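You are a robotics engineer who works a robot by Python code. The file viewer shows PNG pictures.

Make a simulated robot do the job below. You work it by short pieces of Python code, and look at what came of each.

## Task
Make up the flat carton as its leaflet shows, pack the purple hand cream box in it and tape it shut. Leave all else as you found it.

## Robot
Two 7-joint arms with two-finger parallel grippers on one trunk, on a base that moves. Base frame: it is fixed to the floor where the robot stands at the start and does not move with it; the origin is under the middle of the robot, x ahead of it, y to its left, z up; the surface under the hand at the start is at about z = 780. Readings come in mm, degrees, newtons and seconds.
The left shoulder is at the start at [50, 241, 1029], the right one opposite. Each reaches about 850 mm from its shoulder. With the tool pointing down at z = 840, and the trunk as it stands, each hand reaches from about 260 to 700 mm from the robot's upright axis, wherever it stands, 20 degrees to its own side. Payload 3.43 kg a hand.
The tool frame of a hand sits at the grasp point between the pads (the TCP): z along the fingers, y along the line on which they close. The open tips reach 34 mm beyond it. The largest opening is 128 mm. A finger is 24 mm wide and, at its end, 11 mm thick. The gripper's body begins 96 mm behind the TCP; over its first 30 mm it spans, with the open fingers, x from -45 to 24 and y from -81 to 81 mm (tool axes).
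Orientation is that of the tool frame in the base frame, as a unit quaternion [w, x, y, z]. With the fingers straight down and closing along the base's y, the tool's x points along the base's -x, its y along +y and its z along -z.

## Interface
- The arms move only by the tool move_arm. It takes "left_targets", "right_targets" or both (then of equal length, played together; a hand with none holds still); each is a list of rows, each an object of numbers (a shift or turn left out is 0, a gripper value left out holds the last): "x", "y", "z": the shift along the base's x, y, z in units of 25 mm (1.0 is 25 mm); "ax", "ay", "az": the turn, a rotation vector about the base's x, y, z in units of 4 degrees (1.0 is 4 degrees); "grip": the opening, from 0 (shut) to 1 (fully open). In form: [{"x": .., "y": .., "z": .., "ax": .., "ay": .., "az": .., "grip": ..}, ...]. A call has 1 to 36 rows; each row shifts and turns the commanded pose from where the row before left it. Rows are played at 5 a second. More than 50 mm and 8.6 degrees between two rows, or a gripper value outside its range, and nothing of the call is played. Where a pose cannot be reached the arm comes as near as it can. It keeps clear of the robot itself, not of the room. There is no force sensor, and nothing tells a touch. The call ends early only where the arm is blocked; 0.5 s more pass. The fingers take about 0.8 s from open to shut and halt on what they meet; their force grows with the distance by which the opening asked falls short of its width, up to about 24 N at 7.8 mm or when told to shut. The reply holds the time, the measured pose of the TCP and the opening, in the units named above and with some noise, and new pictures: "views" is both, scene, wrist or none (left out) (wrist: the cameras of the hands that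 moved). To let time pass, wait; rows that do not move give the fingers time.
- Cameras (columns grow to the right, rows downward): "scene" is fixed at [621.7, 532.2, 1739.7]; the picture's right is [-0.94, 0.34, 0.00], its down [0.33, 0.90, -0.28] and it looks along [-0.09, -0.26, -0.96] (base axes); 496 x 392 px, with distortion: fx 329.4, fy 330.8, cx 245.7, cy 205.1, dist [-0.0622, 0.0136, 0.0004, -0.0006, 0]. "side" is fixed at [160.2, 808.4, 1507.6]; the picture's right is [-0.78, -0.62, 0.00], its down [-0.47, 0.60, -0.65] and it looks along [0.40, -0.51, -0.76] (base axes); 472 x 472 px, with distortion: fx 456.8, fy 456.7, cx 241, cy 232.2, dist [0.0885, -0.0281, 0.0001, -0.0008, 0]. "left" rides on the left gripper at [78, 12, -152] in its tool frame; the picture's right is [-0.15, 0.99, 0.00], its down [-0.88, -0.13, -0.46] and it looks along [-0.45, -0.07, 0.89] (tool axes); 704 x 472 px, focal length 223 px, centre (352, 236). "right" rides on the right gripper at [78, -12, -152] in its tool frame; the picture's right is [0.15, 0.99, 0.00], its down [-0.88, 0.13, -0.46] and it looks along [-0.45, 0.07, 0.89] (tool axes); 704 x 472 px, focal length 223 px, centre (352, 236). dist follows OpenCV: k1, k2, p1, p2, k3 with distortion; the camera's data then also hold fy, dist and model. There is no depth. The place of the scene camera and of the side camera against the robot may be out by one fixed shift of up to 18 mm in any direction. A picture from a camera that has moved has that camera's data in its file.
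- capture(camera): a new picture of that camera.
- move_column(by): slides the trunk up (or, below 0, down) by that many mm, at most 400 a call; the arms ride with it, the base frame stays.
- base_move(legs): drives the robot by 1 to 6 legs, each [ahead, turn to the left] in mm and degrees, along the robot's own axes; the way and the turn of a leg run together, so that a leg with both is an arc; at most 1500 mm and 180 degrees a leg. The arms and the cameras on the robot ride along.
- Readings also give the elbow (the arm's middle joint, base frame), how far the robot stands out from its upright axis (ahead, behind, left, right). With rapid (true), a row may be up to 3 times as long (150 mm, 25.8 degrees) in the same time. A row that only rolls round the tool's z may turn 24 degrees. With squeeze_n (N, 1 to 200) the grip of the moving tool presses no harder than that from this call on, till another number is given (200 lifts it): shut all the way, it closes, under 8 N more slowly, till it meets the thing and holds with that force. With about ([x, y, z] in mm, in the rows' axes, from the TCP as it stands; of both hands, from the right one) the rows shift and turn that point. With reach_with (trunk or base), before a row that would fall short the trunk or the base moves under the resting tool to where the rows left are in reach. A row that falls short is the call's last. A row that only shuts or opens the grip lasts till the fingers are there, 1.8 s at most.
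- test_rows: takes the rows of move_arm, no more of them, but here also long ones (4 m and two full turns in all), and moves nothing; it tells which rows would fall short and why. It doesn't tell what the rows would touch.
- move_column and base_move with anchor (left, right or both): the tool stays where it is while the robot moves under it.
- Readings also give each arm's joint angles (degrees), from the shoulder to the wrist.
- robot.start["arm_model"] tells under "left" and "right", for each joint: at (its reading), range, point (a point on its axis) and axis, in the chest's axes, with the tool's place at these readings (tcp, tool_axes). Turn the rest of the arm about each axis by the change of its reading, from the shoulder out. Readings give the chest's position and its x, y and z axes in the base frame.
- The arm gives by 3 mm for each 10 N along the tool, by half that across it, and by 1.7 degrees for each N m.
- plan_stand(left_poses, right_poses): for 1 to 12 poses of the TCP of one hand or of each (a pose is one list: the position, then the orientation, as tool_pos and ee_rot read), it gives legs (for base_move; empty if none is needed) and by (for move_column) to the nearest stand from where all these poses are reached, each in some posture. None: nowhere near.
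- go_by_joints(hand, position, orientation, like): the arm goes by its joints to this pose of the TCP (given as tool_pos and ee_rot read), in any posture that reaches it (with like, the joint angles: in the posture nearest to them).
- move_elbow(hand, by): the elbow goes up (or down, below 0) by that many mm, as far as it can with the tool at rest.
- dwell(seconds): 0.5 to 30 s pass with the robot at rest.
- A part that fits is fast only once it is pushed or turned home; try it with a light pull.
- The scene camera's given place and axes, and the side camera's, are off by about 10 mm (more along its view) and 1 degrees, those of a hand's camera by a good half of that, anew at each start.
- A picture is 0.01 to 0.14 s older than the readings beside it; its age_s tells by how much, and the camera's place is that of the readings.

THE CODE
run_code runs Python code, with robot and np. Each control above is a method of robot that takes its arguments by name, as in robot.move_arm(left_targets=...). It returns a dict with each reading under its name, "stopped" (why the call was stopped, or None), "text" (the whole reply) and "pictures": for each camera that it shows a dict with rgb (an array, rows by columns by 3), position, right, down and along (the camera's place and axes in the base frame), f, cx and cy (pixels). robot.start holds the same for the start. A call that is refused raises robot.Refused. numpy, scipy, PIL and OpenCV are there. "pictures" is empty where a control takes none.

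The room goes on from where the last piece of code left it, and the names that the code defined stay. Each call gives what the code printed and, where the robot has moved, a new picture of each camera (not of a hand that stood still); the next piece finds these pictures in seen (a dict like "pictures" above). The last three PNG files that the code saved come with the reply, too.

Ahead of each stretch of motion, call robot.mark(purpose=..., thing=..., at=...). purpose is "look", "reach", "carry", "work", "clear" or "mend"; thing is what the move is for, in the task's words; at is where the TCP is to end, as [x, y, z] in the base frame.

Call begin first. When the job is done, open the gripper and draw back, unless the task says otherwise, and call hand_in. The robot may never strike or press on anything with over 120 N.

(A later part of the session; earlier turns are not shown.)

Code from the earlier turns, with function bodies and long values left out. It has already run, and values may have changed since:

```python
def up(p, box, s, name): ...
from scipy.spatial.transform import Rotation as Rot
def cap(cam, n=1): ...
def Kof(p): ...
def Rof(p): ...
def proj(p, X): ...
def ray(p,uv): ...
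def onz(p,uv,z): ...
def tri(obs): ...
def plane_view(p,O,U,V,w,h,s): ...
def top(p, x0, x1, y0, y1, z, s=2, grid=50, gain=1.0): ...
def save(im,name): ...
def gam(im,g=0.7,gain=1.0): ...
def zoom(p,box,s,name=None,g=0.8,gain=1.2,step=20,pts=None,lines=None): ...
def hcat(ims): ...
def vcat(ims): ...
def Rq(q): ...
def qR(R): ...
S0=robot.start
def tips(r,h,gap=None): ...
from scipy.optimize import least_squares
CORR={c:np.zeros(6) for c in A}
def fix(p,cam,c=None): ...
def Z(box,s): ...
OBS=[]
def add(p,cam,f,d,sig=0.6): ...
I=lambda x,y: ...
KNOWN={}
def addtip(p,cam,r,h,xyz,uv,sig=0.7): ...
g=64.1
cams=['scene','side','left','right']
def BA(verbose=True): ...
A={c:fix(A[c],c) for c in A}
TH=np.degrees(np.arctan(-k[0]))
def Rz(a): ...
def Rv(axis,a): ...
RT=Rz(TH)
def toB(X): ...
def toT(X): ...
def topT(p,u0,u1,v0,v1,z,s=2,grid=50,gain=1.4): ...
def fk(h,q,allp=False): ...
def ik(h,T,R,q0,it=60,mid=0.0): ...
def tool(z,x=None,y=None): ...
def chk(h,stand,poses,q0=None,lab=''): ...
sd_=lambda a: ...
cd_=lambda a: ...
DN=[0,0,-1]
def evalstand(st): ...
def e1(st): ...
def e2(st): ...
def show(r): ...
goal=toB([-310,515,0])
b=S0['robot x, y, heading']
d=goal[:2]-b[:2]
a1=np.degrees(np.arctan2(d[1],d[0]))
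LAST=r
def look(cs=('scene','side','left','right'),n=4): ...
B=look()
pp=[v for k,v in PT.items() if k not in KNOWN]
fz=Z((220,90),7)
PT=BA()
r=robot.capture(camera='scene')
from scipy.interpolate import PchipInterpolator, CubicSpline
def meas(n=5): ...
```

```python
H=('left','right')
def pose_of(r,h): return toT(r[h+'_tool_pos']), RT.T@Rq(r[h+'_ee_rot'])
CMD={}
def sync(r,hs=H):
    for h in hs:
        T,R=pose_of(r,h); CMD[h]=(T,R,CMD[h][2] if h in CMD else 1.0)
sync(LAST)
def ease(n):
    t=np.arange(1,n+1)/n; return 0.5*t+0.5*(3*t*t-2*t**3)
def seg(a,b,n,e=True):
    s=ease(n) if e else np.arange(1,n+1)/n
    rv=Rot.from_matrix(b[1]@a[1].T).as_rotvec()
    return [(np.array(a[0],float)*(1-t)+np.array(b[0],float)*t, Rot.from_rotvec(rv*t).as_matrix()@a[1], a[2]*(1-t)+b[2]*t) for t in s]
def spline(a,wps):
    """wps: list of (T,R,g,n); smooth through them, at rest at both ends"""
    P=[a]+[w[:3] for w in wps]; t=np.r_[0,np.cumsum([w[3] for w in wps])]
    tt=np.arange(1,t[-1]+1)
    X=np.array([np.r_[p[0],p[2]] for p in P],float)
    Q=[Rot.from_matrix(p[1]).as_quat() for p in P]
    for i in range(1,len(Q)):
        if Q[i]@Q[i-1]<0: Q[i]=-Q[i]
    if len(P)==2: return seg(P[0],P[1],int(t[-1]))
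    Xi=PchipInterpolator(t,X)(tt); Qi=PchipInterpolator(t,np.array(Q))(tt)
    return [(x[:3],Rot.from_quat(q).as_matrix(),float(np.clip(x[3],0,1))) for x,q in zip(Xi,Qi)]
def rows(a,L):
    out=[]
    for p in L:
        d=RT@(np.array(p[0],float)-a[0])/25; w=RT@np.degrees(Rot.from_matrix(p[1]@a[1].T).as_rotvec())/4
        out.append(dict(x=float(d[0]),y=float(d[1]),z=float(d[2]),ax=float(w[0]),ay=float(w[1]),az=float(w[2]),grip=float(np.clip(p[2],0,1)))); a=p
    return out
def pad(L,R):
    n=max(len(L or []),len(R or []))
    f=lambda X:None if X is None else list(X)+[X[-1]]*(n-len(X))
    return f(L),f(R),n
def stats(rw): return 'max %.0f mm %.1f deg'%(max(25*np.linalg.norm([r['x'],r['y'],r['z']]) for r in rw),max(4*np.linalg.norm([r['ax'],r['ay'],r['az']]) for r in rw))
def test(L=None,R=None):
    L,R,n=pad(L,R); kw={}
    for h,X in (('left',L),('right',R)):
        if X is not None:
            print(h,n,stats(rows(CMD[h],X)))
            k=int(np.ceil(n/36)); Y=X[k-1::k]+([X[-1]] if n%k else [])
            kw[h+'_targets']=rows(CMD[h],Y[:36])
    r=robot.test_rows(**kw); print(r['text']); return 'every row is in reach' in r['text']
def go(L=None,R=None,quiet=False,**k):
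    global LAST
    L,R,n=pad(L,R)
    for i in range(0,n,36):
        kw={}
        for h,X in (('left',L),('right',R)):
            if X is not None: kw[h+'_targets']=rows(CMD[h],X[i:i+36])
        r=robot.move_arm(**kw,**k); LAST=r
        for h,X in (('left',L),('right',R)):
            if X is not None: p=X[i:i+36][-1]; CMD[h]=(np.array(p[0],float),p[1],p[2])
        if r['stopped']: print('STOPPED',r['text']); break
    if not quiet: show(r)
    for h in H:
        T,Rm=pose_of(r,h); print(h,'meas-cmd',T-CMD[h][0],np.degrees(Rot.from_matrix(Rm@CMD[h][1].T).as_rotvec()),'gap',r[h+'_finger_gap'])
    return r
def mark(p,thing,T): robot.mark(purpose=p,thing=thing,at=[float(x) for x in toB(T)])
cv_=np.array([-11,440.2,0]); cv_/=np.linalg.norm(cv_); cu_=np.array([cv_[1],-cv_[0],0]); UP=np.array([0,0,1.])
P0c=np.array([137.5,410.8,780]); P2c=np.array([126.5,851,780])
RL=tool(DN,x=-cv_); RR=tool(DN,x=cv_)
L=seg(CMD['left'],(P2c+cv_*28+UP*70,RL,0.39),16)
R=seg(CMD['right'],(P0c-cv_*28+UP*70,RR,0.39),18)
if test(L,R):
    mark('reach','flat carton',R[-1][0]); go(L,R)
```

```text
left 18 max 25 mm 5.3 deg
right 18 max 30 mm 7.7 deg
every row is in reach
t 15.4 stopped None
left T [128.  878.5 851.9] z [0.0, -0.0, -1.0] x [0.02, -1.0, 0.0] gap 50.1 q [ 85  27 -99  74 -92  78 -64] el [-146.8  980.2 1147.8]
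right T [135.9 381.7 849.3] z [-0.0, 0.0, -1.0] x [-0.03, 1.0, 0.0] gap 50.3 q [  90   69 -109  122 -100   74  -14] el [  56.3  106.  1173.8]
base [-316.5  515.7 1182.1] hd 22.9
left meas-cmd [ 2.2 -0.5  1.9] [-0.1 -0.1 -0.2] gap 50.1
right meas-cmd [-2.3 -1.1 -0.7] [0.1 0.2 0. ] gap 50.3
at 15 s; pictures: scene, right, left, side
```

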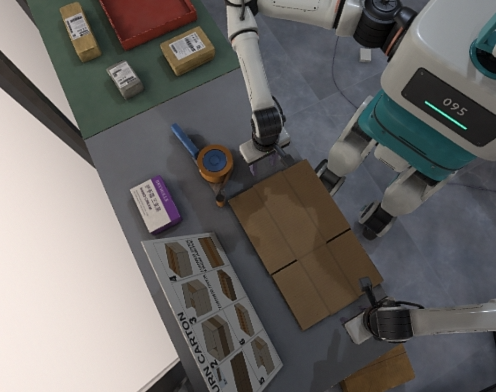

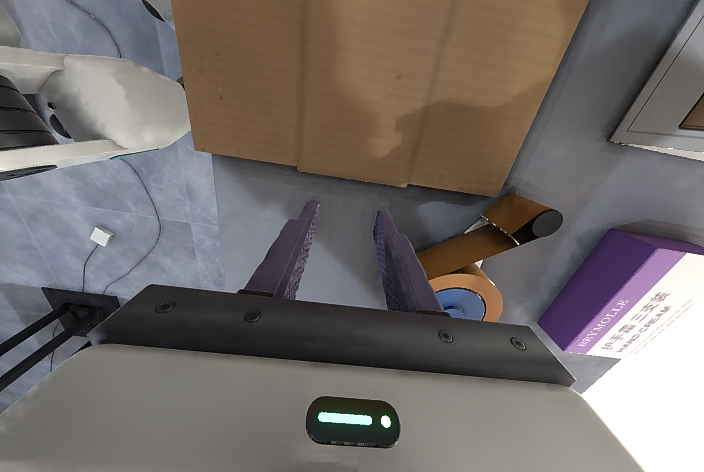

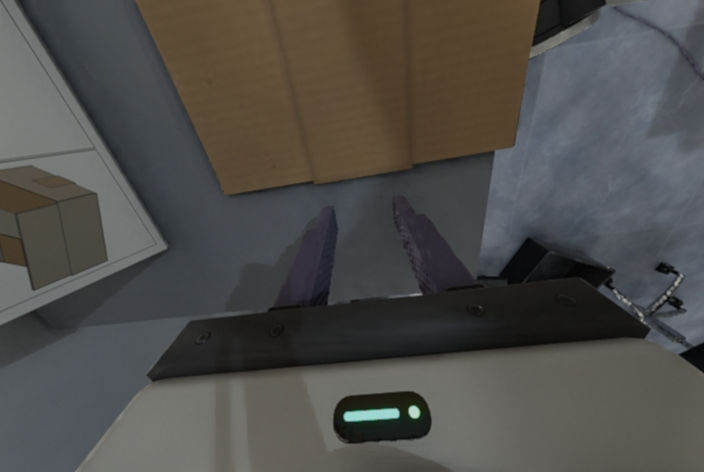

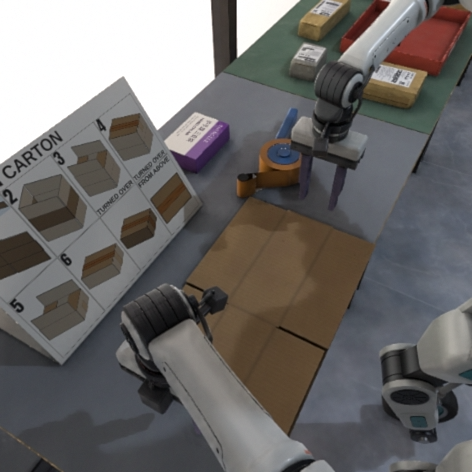

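```python
for h in H:
    ps=np.array([robot.capture(camera=h)['pictures'][h]['position'] for i in range(5)]); print(h,ps.std(0),ps.mean(0))
C=look()
pp=[v for k,v in PT.items() if k not in KNOWN]
zoom(C['right'],(400,175,580,330),7.5,'a.png',step=10)
save(vcat([zoom(C['right'],(180,60,640,240),3,pts=pp+list(tips(LAST,'right'))),zoom(C['left'],(150,60,610,260),3,pts=pp+list(tips(LAST,'left')),gain=1.8)]),'b.png')
save(hcat([zoom(C['side'],(270,50,400,230),5.5),zoom(C['scene'],(330,265,430,350),7)]),'c.png')
```

```text
left [0. 0. 0.] [ 369.1  602.1 1004.3]
right [0. 0. 0.] [ 429.2  264.  1003. ]
at 15 s; pictures: a.png, b.png, c.png
```

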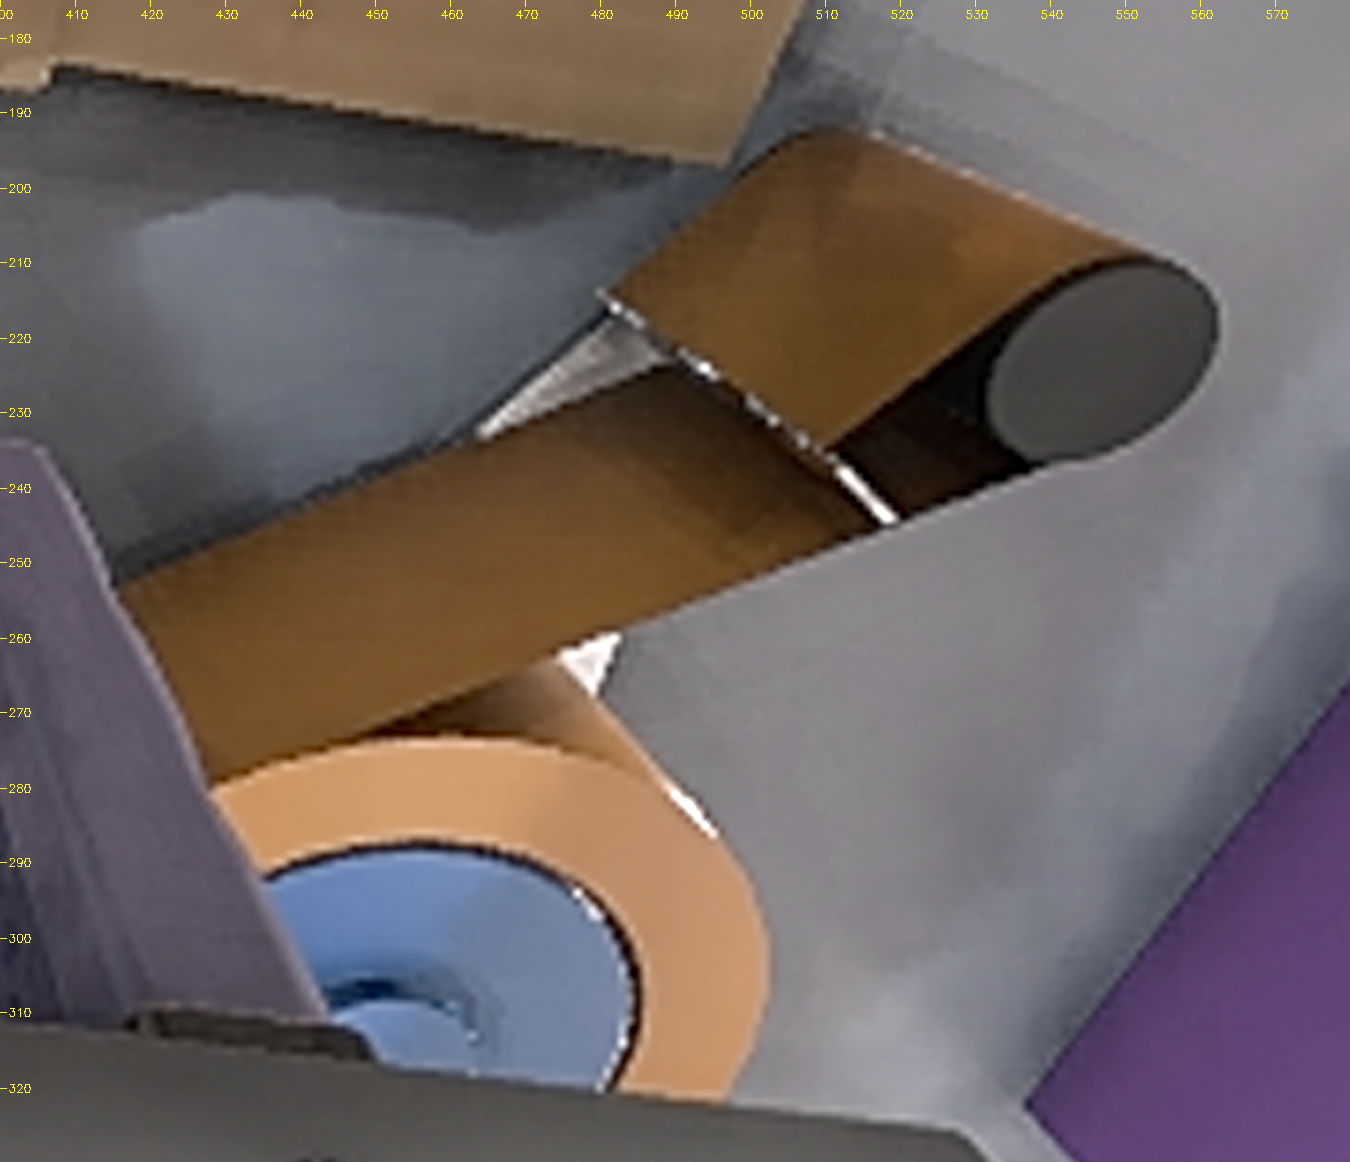

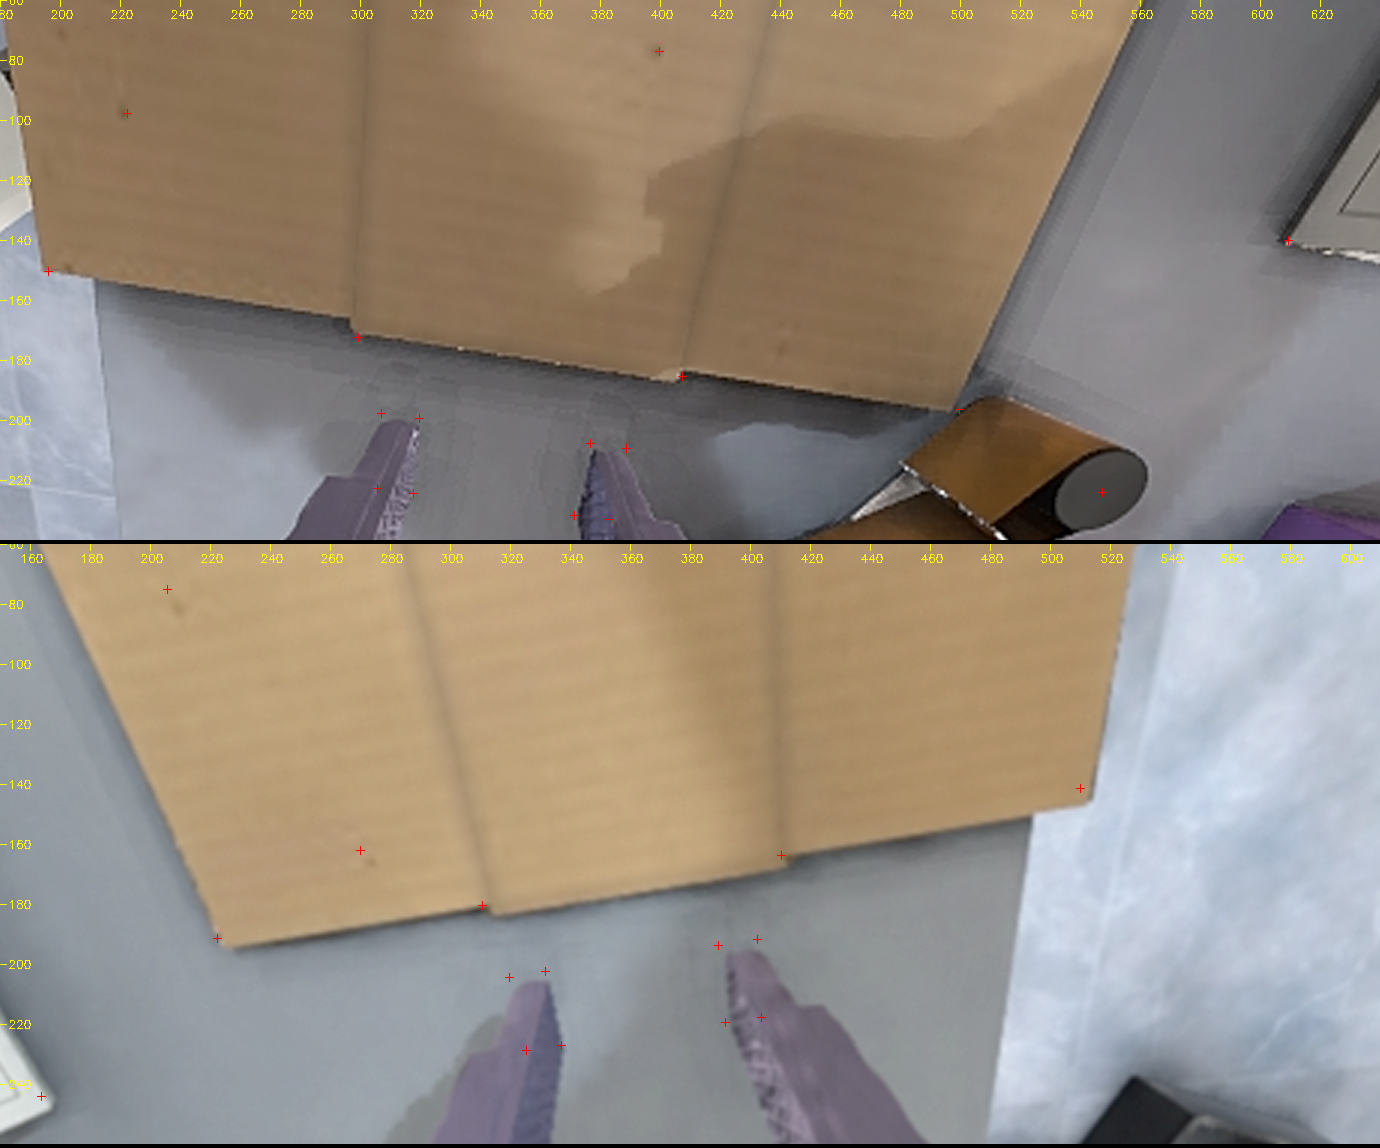

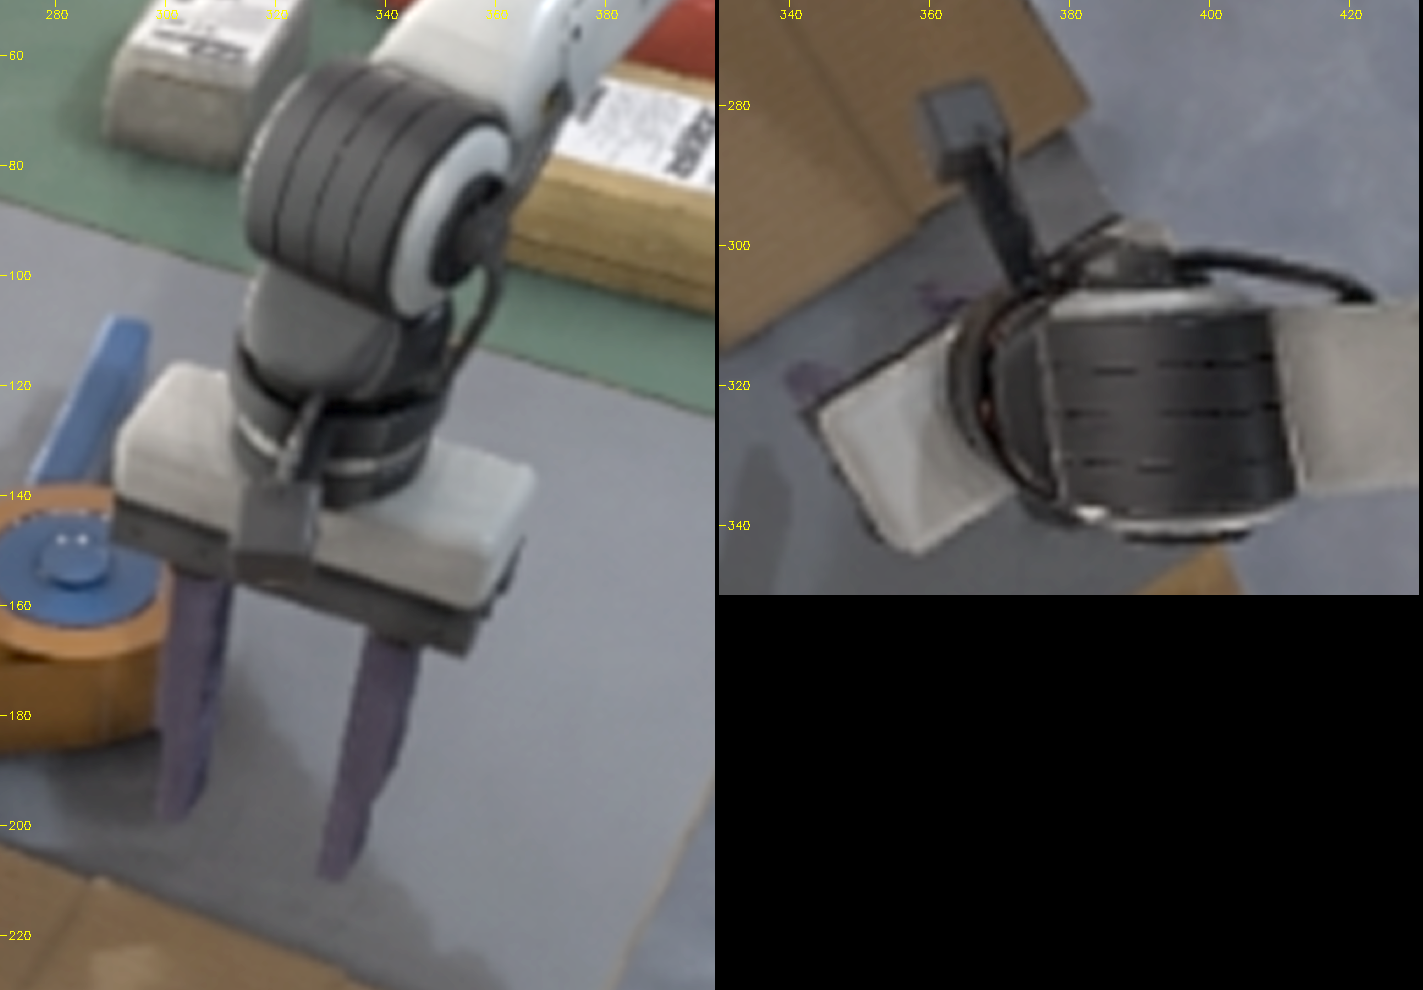

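```python
def rawpose(p): return p['raw'] if 'raw' in p else (np.array(p['position'],float),Rof(p))
REL={}
for h in H:
    for nm,r,p in (('start',S0,S0['pictures'][h]),('A',S0,A[h]),('C',LAST,C[h]),('seen',LAST,seen[h])):
        pos,Rc=rawpose(p); Rt=Rq(r[h+'_ee_rot'])
        print(h,nm,Rt.T@(pos-r[h+'_tool_pos']),np.round(Rc@Rt,3).tolist())
```

```text
left start [  79.3   11.5 -151.4] [[-0.148, 0.989, -0.001], [-0.88, -0.132, -0.457], [-0.452, -0.067, 0.89]]
left A [  79.3   11.5 -151.4] [[-0.148, 0.989, -0.001], [-0.88, -0.132, -0.457], [-0.452, -0.067, 0.89]]
left C [  77.1   12.2 -152.3] [[-0.147, 0.989, -0.002], [-0.88, -0.132, -0.457], [-0.453, -0.065, 0.889]]
left seen [  77.1   12.2 -152.3] [[-0.147, 0.989, -0.002], [-0.88, -0.132, -0.457], [-0.453, -0.065, 0.889]]
right start [  77.1   -9.8 -152.7] [[0.146, 0.989, 0.0], [-0.881, 0.13, -0.456], [-0.451, 0.066, 0.89]]
right A [  77.1   -9.8 -152.7] [[0.146, 0.989, 0.0], [-0.881, 0.13, -0.456], [-0.451, 0.066, 0.89]]
right C [  76.8   -9.6 -153.5] [[0.145, 0.989, 0.0], [-0.879, 0.129, -0.458], [-0.454, 0.066, 0.889]]
right seen [  76.8   -9.6 -153.5] [[0.145, 0.989, 0.0], [-0.879, 0.129, -0.458], [-0.454, 0.066, 0.889]]
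at 15 s; pictures: none, as the robot has not moved
```

```python
def orth(R): u,s,vt=np.linalg.svd(np.array(R,float)); return u@vt
MOUNT={'left':(np.array([78.,12,-152]),orth([[-0.147,0.989,0],[-0.880,-0.131,-0.457],[-0.452,-0.067,0.889]])),
       'right':(np.array([78.,-12,-152]),orth([[0.147,0.989,0],[-0.880,0.131,-0.457],[-0.452,0.067,0.889]]))}
def retie(p,h,r):
    pos,Rc=rawpose(p); m,Rm=MOUNT[h]
    Rt1=Rc.T@Rm; T1=pos-Rt1@m
    Rt2=Rq(r[h+'_ee_rot']); T2=np.array(r[h+'_tool_pos'])
    Rt=Rot.from_matrix([Rt1,Rt2]).mean().as_matrix(); T=0.35*T1+0.65*T2
    p['raw']=(T+Rt@m,Rm@Rt.T); p['tool']=(T,Rt)
RB={'left_tool_pos':[236.8,768.6,1130.0],'left_ee_rot':[0,-.275,.961,0],'right_tool_pos':[322.3,419.6,1189.5],'right_ee_rot':[0,-.274,.962,.001]}
done=set()
for o in OBS:
    if o[1] in H and id(o[0]) not in done:
        done.add(id(o[0])); retie(o[0],o[1],RB if o[0] is B[o[1]] else S0)
for h in H: retie(C[h],h,LAST); retie(A[h],h,S0)
# own finger tips: tie to the picture's tool pose
for i,(h,xyz) in enumerate([(h,x) for h in H for x in [(12,-g,34),(-12,-g,34),(12,g,34),(-12,g,34)]]):
    T,Rt=A[h]['tool']; KNOWN['k%d'%i]=T+Rt@np.array(xyz,float)
add(C['right'],'right',Z((180,60),3),dict(NR=(45,271),bNR=(352,331),bFR=(681,381),FR=(951,409),s1=(658,51),s4=(124,112),lBR=(1284,240),roller=(1102,489)))
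add(C['left'],'left',Z((150,60),3),dict(NL=(1092,802-544),bNL=(788,868-544),bFL=(493,916-544),FL=(224,949-544),s2=(178,607-544),s3=(371,862-544),lBL=(55,1106-544)),0.8)
OBS=[o for o in OBS if o[2]!='tcorner']
def BA(verbose=True):
    names=sorted({o[2] for o in OBS if o[2] not in KNOWN})
    X0=[tri([(fix(o[0],o[1]),o[3]) for o in OBS if o[2]==n])[0] for n in names]
    groups={}
    for o in OBS: groups.setdefault(id(o[0]),[]).append(o)
    G=list(groups.values()); nx=len(names)*3
    x0=np.r_[np.concatenate([CORR[c] for c in cams]),np.ravel(X0),np.zeros(6*len(G))]
    sg={'scene':[10,10,14,.7,.7,.7],'side':[10,10,14,.7,.7,.7],'left':[3.5,3.5,4,.5,.5,.5],'right':[3.5,3.5,4,.5,.5,.5]}
    def res(x,ret=False):
        Cc={c:x[6*i:6*i+6] for i,c in enumerate(cams)}
        X=dict(zip(names,x[24:24+nx].reshape(-1,3))); X.update(KNOWN); N=x[24+nx:].reshape(-1,6)
        r=[];info=[]
        for gl,nn in zip(G,N):
            cam=gl[0][1]
            p=fix(gl[0][0],cam,Cc[cam]+(nn if cam in H else 0))
            e=proj(p,np.array([X[o[2]] for o in gl]))-np.array([o[3] for o in gl])
            r.append((e/np.array([o[4] for o in gl])[:,None]).ravel()); r.append(nn/[.6,.6,.6,.08,.08,.08])
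            info+= [(o[1],o[2],ee) for o,ee in zip(gl,e)]
        for c in cams: r.append(Cc[c]/sg[c])
        return (X,Cc,info) if ret else np.concatenate(r)
    s=least_squares(res,x0,loss='soft_l1',f_scale=2)
    X,Cc,info=res(s.x,True); CORR.update(Cc)
    if verbose:
        for c in cams: print(c,np.round(Cc[c],2).tolist())
        print('rms',np.sqrt(np.mean([e@e for _,_,e in info])),[(a,b,np.round(e,1)) for a,b,e in info if e@e>2])
    return X
PT=BA()
for n,v in PT.items():
    if n not in KNOWN: print(n,toT(v))
def look(cs=('scene','side','left','right'),n=3):
    out={}
    for c in cs:
        p=cap(c,n)
        if c in H: retie(p,c,LAST)
        out[c]=fix(p,c)
    return out
for D in (A,B,C):
    for c in D: D[c]=fix(D[c],c)
# table edge height from two cameras
def planeOf(p,a,b):
    n=np.cross(ray(p,a)[0],ray(p,b)[0]); n/=np.linalg.norm(n); return n,n@p['position']
for z in (776,780,784):
    print(z,[toT(onz(p,uv,z))[:2] for p,uv in ((C['right'],(211.3,153)),(C['right'],(219.3,238)),(C['left'],(494,151)),(C['left'],(479.7,258)),(A['right'],(460,156.2)),(B['left'],(372.5,151)))])
```

```text
scene [-4.22, -1.85, -18.99, 0.45, 0.18, 0.58]
side [1.03, 3.44, 1.64, 0.08, 0.28, 0.46]
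left [-8.32, 3.44, 3.52, 0.42, 0.74, -0.18]
right [3.14, 1.66, 1.03, -0.02, -0.54, 0.11]
rms 0.5956852170416831 [('left', 'k3', array([-1.2,  1.6])), ('right', 'k9', array([-0.1,  1.7])), ('side', 'k22', array([-0.4,  1.8]))]
FL [263.5 852.2 786.8]
FR [276.9 419.4 793.7]
NL [-14.  843.9 784.1]
NR [ -4.  411.5 793.1]
bFL [173.1 853.6 785.9]
bFR [188.3 413.  792.4]
bNL [ 77.4 850.4 787.4]
bNR [ 85.7 409.2 792.2]
fsi [180.5 672.7 792.2]
fso [268.5 675.3 792.7]
knob [258.3 298.4 836.4]
lBL [356.3 903.3 783.4]
lBR [357.6 484.1 784.2]
lTR [ 512.3  481.7 1038.8]
lab1 [ 101.4 -170.8  830.7]
lab2 [ 97.9 -94.9 830.3]
lab3 [201.5 -88.3 832.8]
lab4 [ 205.9 -162.9  832.9]
nsi [ 79.8 670.6 792.3]
nso [ -9.6 667.6 792.6]
roller [296.5 413.4 836.4]
s1 [157.9 494.3 793. ]
s2 [236.8 760.7 789.8]
s3 [206.7 831.4 787.5]
s4 [ 22.2 456.2 793.4]
seamN [  2.4  -1.  780.4]
776 [array([  0.1, 408. ]), array([ -0.6, 314.9]), array([ -1.7, 848.3]), array([ -3.6, 970.5]), array([ -1.4, 369.3]), array([  -8.7, 1011.2])]
780 [array([  2.3, 408.8]), array([  1.6, 317.4]), array([  0.6, 847.5]), array([ -1.3, 967.6]), array([ -1.9, 367.4]), array([  -9.1, 1010.8])]
784 [array([  4.6, 409.7]), array([  3.9, 319.9]), array([  2.8, 846.7]), array([  1. , 964.7]), array([ -2.4, 365.6]), array([  -9.5, 1010.4])]
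at 15 s; pictures: none, as the robot has not moved
```

```python
def relabel(h,w=0.7):
    T,Rm=pose_of(LAST,h); c=CMD[h]
    CMD[h]=(c[0]+w*(T-c[0]),Rot.from_rotvec(w*Rot.from_matrix(Rm@c[1].T).as_rotvec()).as_matrix()@c[1],c[2])
for h in H: relabel(h)
P2c=np.array([125.3,852,780.]); P0c=np.array([137,411.1,780.])
GO=0.39
def Rpose(th,extra=0,depth=None,du=0):
    if depth is None: depth=np.interp(th,[0,55,88],[7,9,33])
    if th<=90: s=-(261+180*cd_(th))-3*sd_(th); z=180*sd_(th)+3-depth
    else: s=-(264+150*cd_(th)); z=150*sd_(th)
    return (P2c+cu_*du+cv_*(s+extra-12)+UP*(z+34),RR,GO)
def Lpose(th,extra=0,du=0,z0=-0.3):
    lam=max(0,0.55*(th-45)); R=Rv(cu_,-lam)@RL
    h=24*sd_(lam); s=-h*cd_(th)/max(sd_(th),.1)-extra
    corner=P2c+cu_*du+cv_*s+UP*(h+z0)
    return (corner-R@np.array([12,0,34.]),R,GO)
print(Lpose(115)[1][:,2],Lpose(115)[0],Lpose(0)[0],Rpose(2)[0])
l0=Lpose(2,-5); r0=Rpose(2,-5)
L=spline(CMD['left'],[(l0[0]+cv_*2+UP*8,RL,GO,3),(l0[0],RL,GO,2)])+seg(l0,Lpose(2,2),3)
R=spline(CMD['right'],[(r0[0]-cv_*2+UP*8,RR,GO,3),(r0[0],RR,GO,2)])+seg(r0,Rpose(2,3),3)
for th,ex in [(3,4),(5,5),(8,5),(11,4),(15,3),(19,2),(23,1),(26,0)]:
    R.append(Rpose(th,ex)); L.append(Lpose(th,2))
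if test(L,R):
    mark('work','flat carton',R[-1][0]); go(L,R)
```

```text
[ 0.  -0.6 -0.8] [124.4 889.5 813.8] [125.  864.  813.7] [136.6 399.1 816.2]
left 16 max 13 mm 0.1 deg
right 16 max 12 mm 0.1 deg
every row is in reach
t 18.9 stopped None
left T [126.5 867.6 813.3] z [-0.0, 0.01, -1.0] x [0.03, -1.0, -0.01] gap 50.1 q [  81   25 -100   73  -94   75  -62] el [-140.9  972.9 1131.4]
right T [137.5 411.1 887.9] z [-0.0, -0.02, -1.0] x [-0.03, 1.0, -0.02] gap 50.3 q [  94   63 -106  122  -95   80  -10] el [  76.1  128.1 1186.6]
base [-316.5  515.7 1180.6] hd 22.9
left meas-cmd [ 1.5  5.6 -0.4] [0.7 0.  0.2] gap 50.1
right meas-cmd [ 1.3 -4.9 -0.1] [-1.   0.1  0. ] gap 50.3
at 19 s; pictures: scene, right, left, side
```

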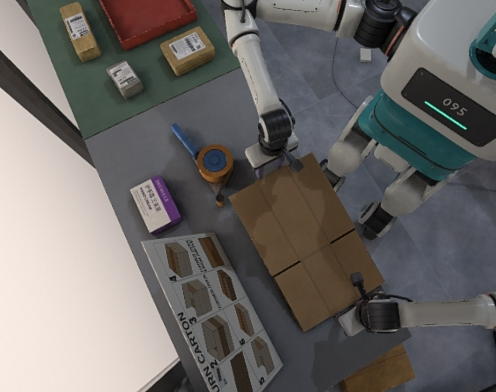

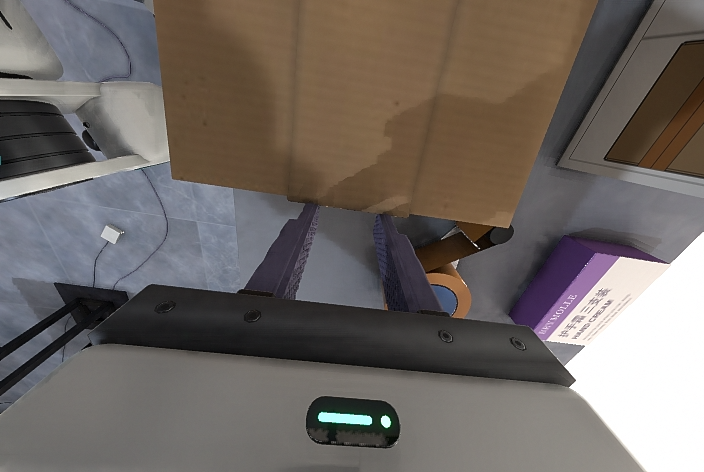

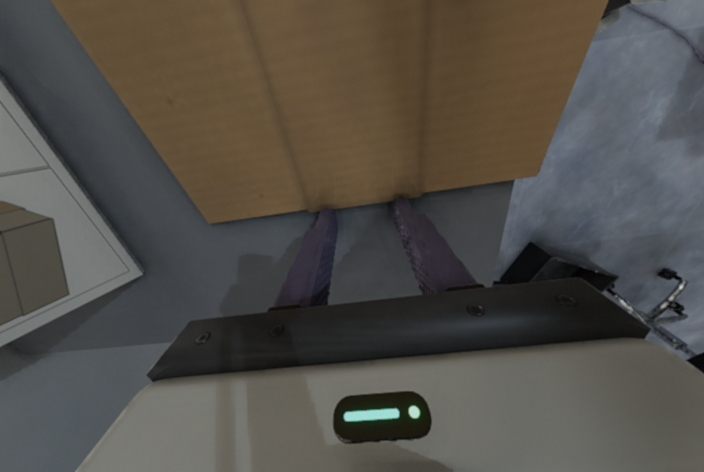

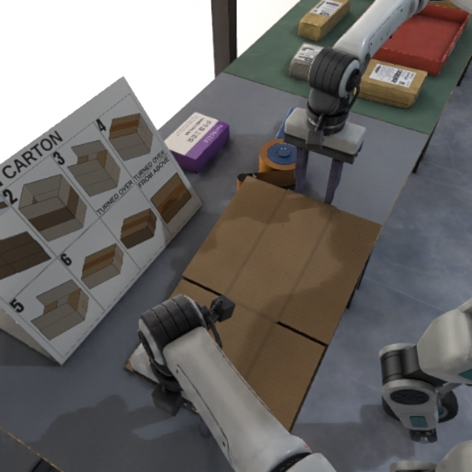

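```python
D=look()
zoom(D['side'],(150,165,400,440),4.3,'a.png')
zoom(D['scene'],(215,140,395,340),5.5,'b.png',step=10)
save(vcat([zoom(D['right'],(260,170,440,250),7,pts=tips(LAST,'right')),zoom(D['left'],(280,160,460,240),7,pts=tips(LAST,'left'),gain=1.8)]),'c.png')
```

```text
at 19 s; pictures: a.png, b.png, c.png
```

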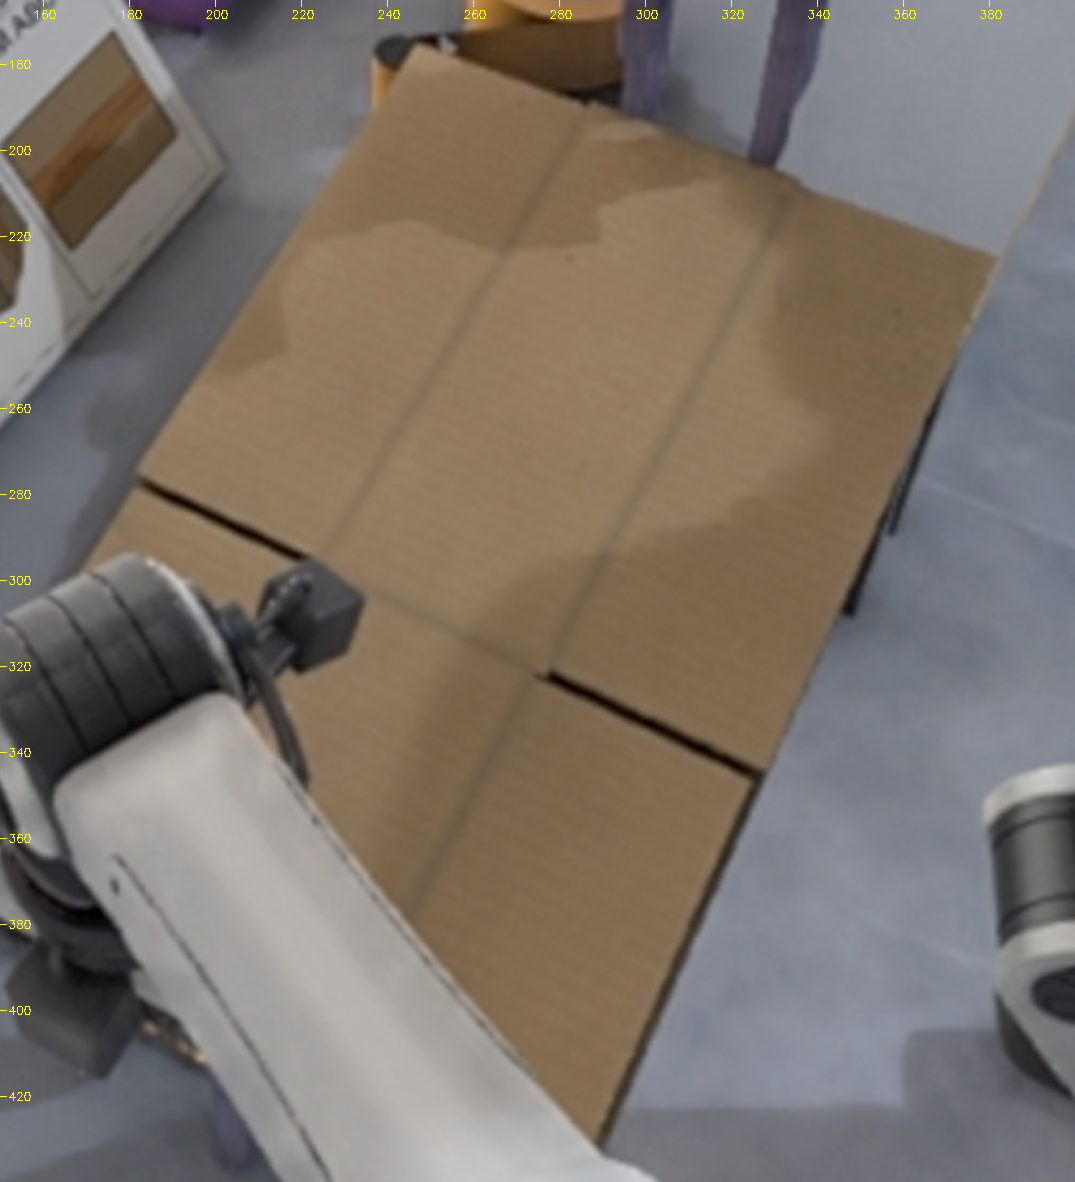

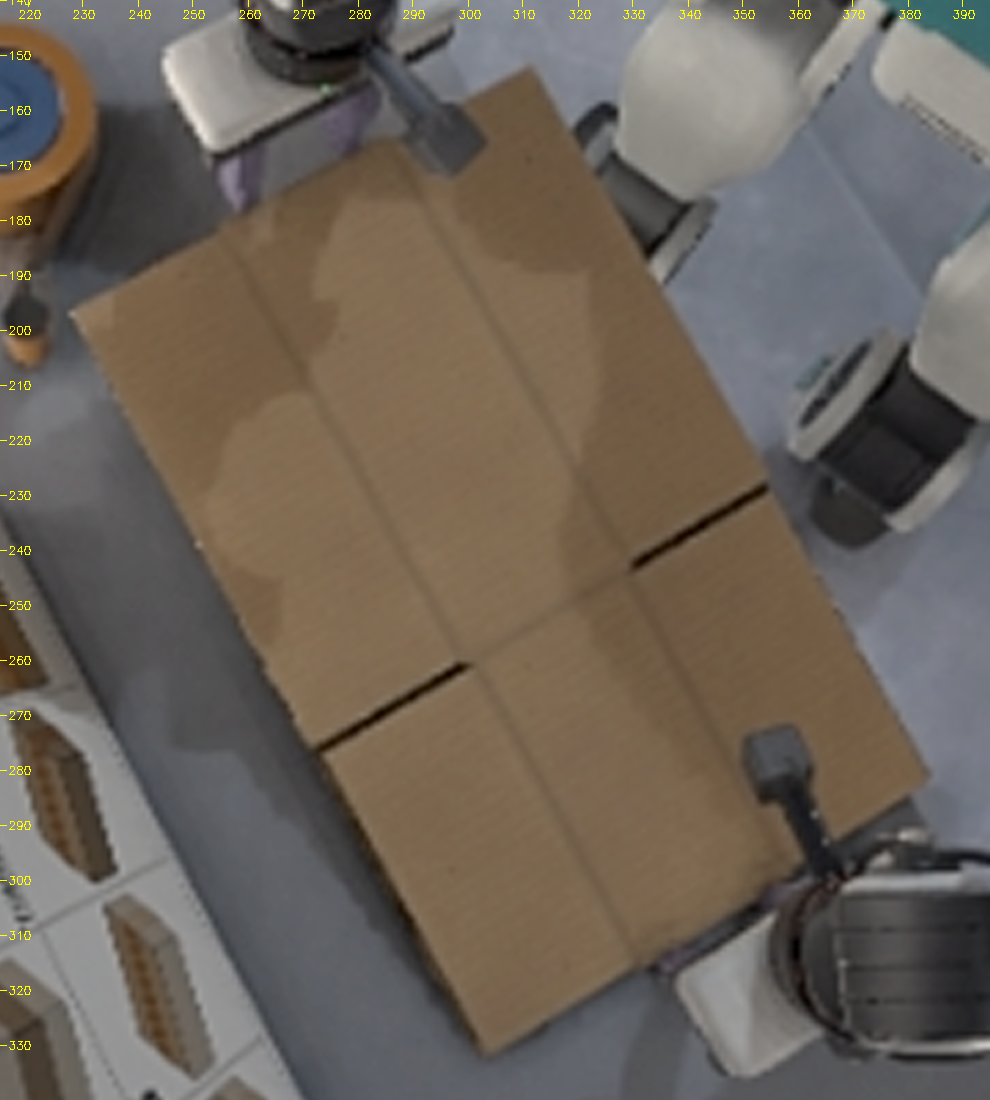

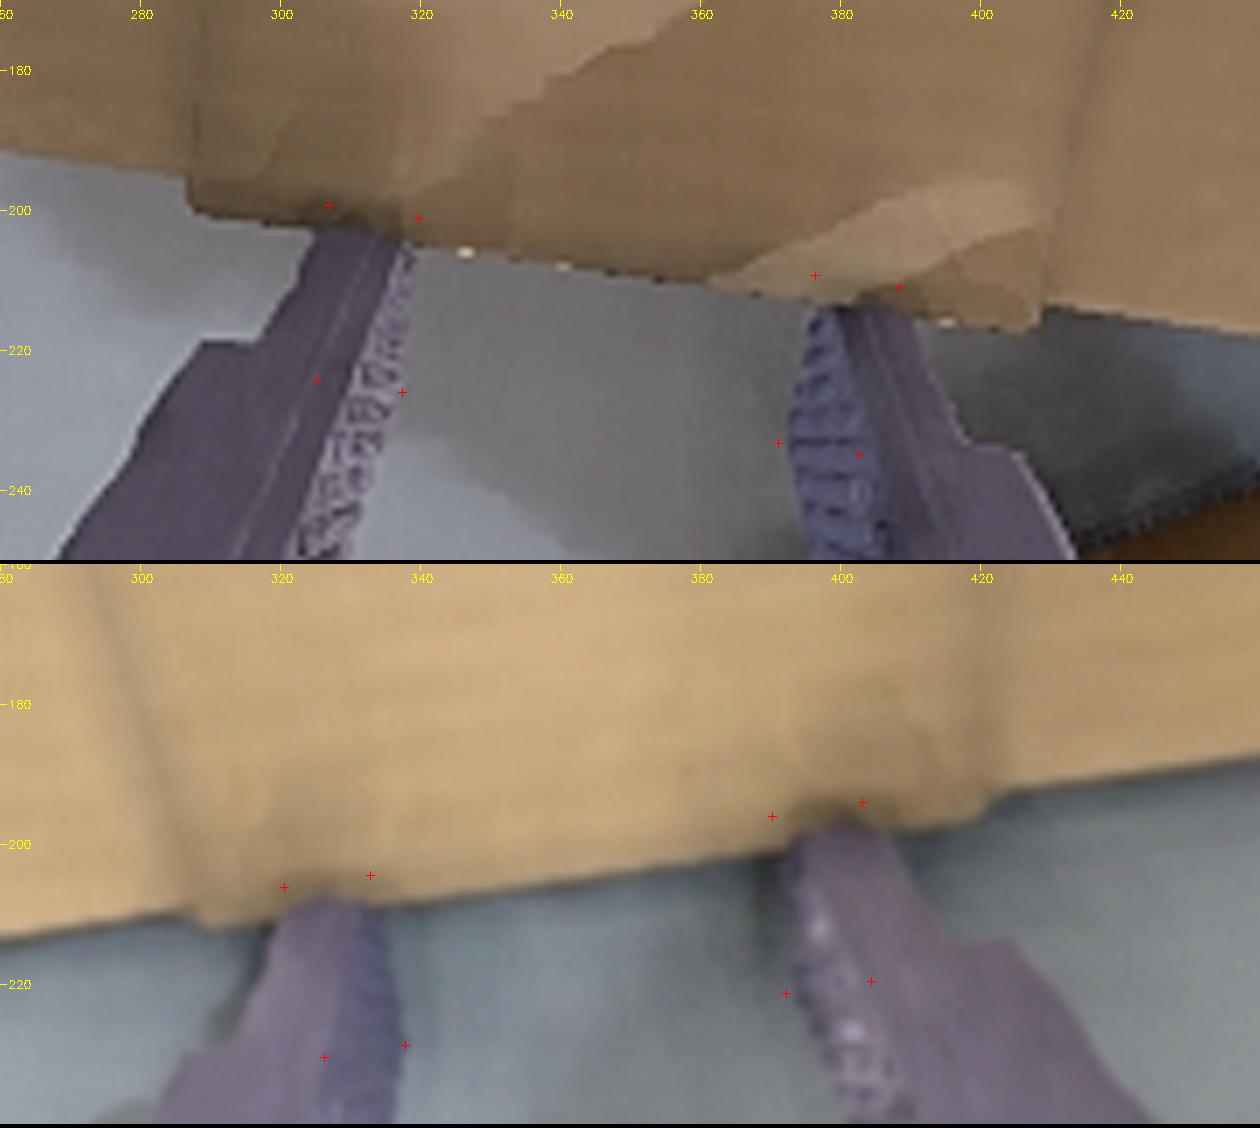

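```python
def T3(*obs):
    X,e=tri(list(obs)); return np.round(toT(X),1),[x.tolist() for x in e]
fa=Z((150,165),4.3); fb=Z((215,140),5.5)
sd,sc=D['side'],D['scene']
for n,a,b in [('FR',(413,44),(71,314)),('NR',(998,259),(532,65)),('fso',(139,480),(314,750)),('nso',(765,774),(769,487)),('nsi',(542,675),(633,565))]:
    print(n,T3((sd,fa(*a)),(sc,fb(*b))))
print('FL',T3((sc,fb(488,1057)),(D['left'],(211,223.5))),'NL',T3((sc,fb(931,774)),(D['left'],(537,176))))
print('FR',T3((sc,fb(71,314)),(D['right'],(508.5,227))),'NR',T3((sc,fb(532,65)),(D['right'],(171.5,179))))
print('s2',T3((sc,fb(451,868)),(D['left'],(170,101))),'s1',T3((sd,fa(570,259)),(D['right'],(397,103))))
zoom(D['left'],(0,0,704,300),2,'a.png',gain=1.8);
```

```text
FR (array([278.6, 431.3, 863.4]), [[0.4, -0.1], [-0.1, 0.3]])
NR (array([ -5.5, 423.3, 862.9]), [[-0.0, 0.0], [0.0, -0.0]])
fso (array([270.2, 680.8, 817. ]), [[-0.3, 0.1], [0.0, -0.2]])
nso (array([ -9.7, 676. , 822.3]), [[-1.2, 0.4], [0.2, -0.7]])
nsi (array([ 78.8, 678.8, 822.3]), [[0.6, -0.2], [-0.1, 0.4]])
FL (array([263.6, 858.5, 782.7]), [[0.4, 0.4], [-0.8, -1.4]]) NL (array([-15.5, 850.3, 782.9]), [[0.1, 0.6], [1.5, -2.0]])
FR (array([278. , 430.8, 863.4]), [[0.0, 0.0], [-0.0, 0.1]]) NR (array([ -6.9, 421.8, 859.1]), [[-0.1, -0.1], [-0.2, -0.6]])
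s2 (array([236.8, 767.4, 803.4]), [[0.2, 0.6], [-0.6, -3.2]]) s1 (array([158.2, 504.8, 849.8]), [[-0.4, -0.1], [-1.0, 0.0]])
at 19 s; pictures: a.png
```

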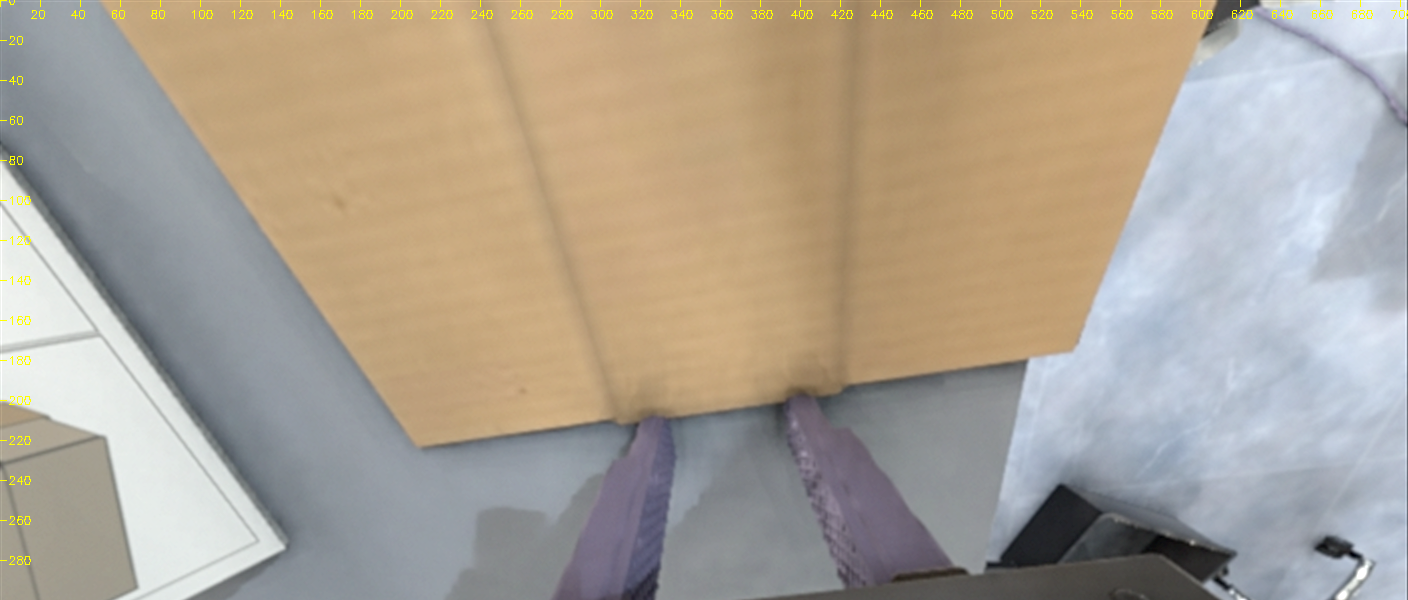

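```python
L=[];R=[]
for t in ease(10):
    hgt=78*(1-t)+8*t; du=-45*t
    hor=np.sqrt(441**2-hgt**2)-12
    Rr=Rv(cu_,-6*t)@RR; Rl=Rv(cu_,-3*t)@RL
    c=P2c+cu_*du+cv_*(-2-hor)+UP*(hgt+3)
    R.append((c-Rr@np.array([12,0,34-7.5]),Rr,GO))
    c=P2c+cu_*du+cv_*(-2)+UP*(24*sd_(3*t)-0.3)
    L.append((c-Rl@np.array([12,0,34.]),Rl,GO))
print(R[0][0],CMD['right'][0],R[-1][0],R[-1][1][:,2])
if test(L,R):
    mark('mend','flat carton',R[-1][0]); go(L,R)
```

```text
[133.3 415.4 883.1] [136.2 416.  888. ] [ 91.3 410.9 818.6] [ 0.  -0.1 -1. ]
left 10 max 6 mm 0.4 deg
right 10 max 10 mm 0.7 deg
every row is in reach
t 21.3 stopped None
left T [ 80.8 868.  814.4] z [0.0, -0.03, -1.0] x [0.02, -1.0, 0.03] gap 49.9 q [  81   34 -100   86  -95   73  -58] el [-177.1 1003.9 1131.5]
right T [ 91.  406.5 819.8] z [0.0, -0.12, -0.99] x [-0.02, 0.99, -0.12] gap 50.3 q [  87   57 -113  125 -107   77    3] el [  93.4  152.9 1160. ]
base [-316.5  515.7 1181.1] hd 22.9
left meas-cmd [0.7 5.4 0.1] [ 1.3 -0.1 -0.1] gap 49.9
right meas-cmd [-0.3 -4.5  1.2] [-0.8 -0.1 -0.2] gap 50.3
at 21 s; pictures: scene, right, left, side
```

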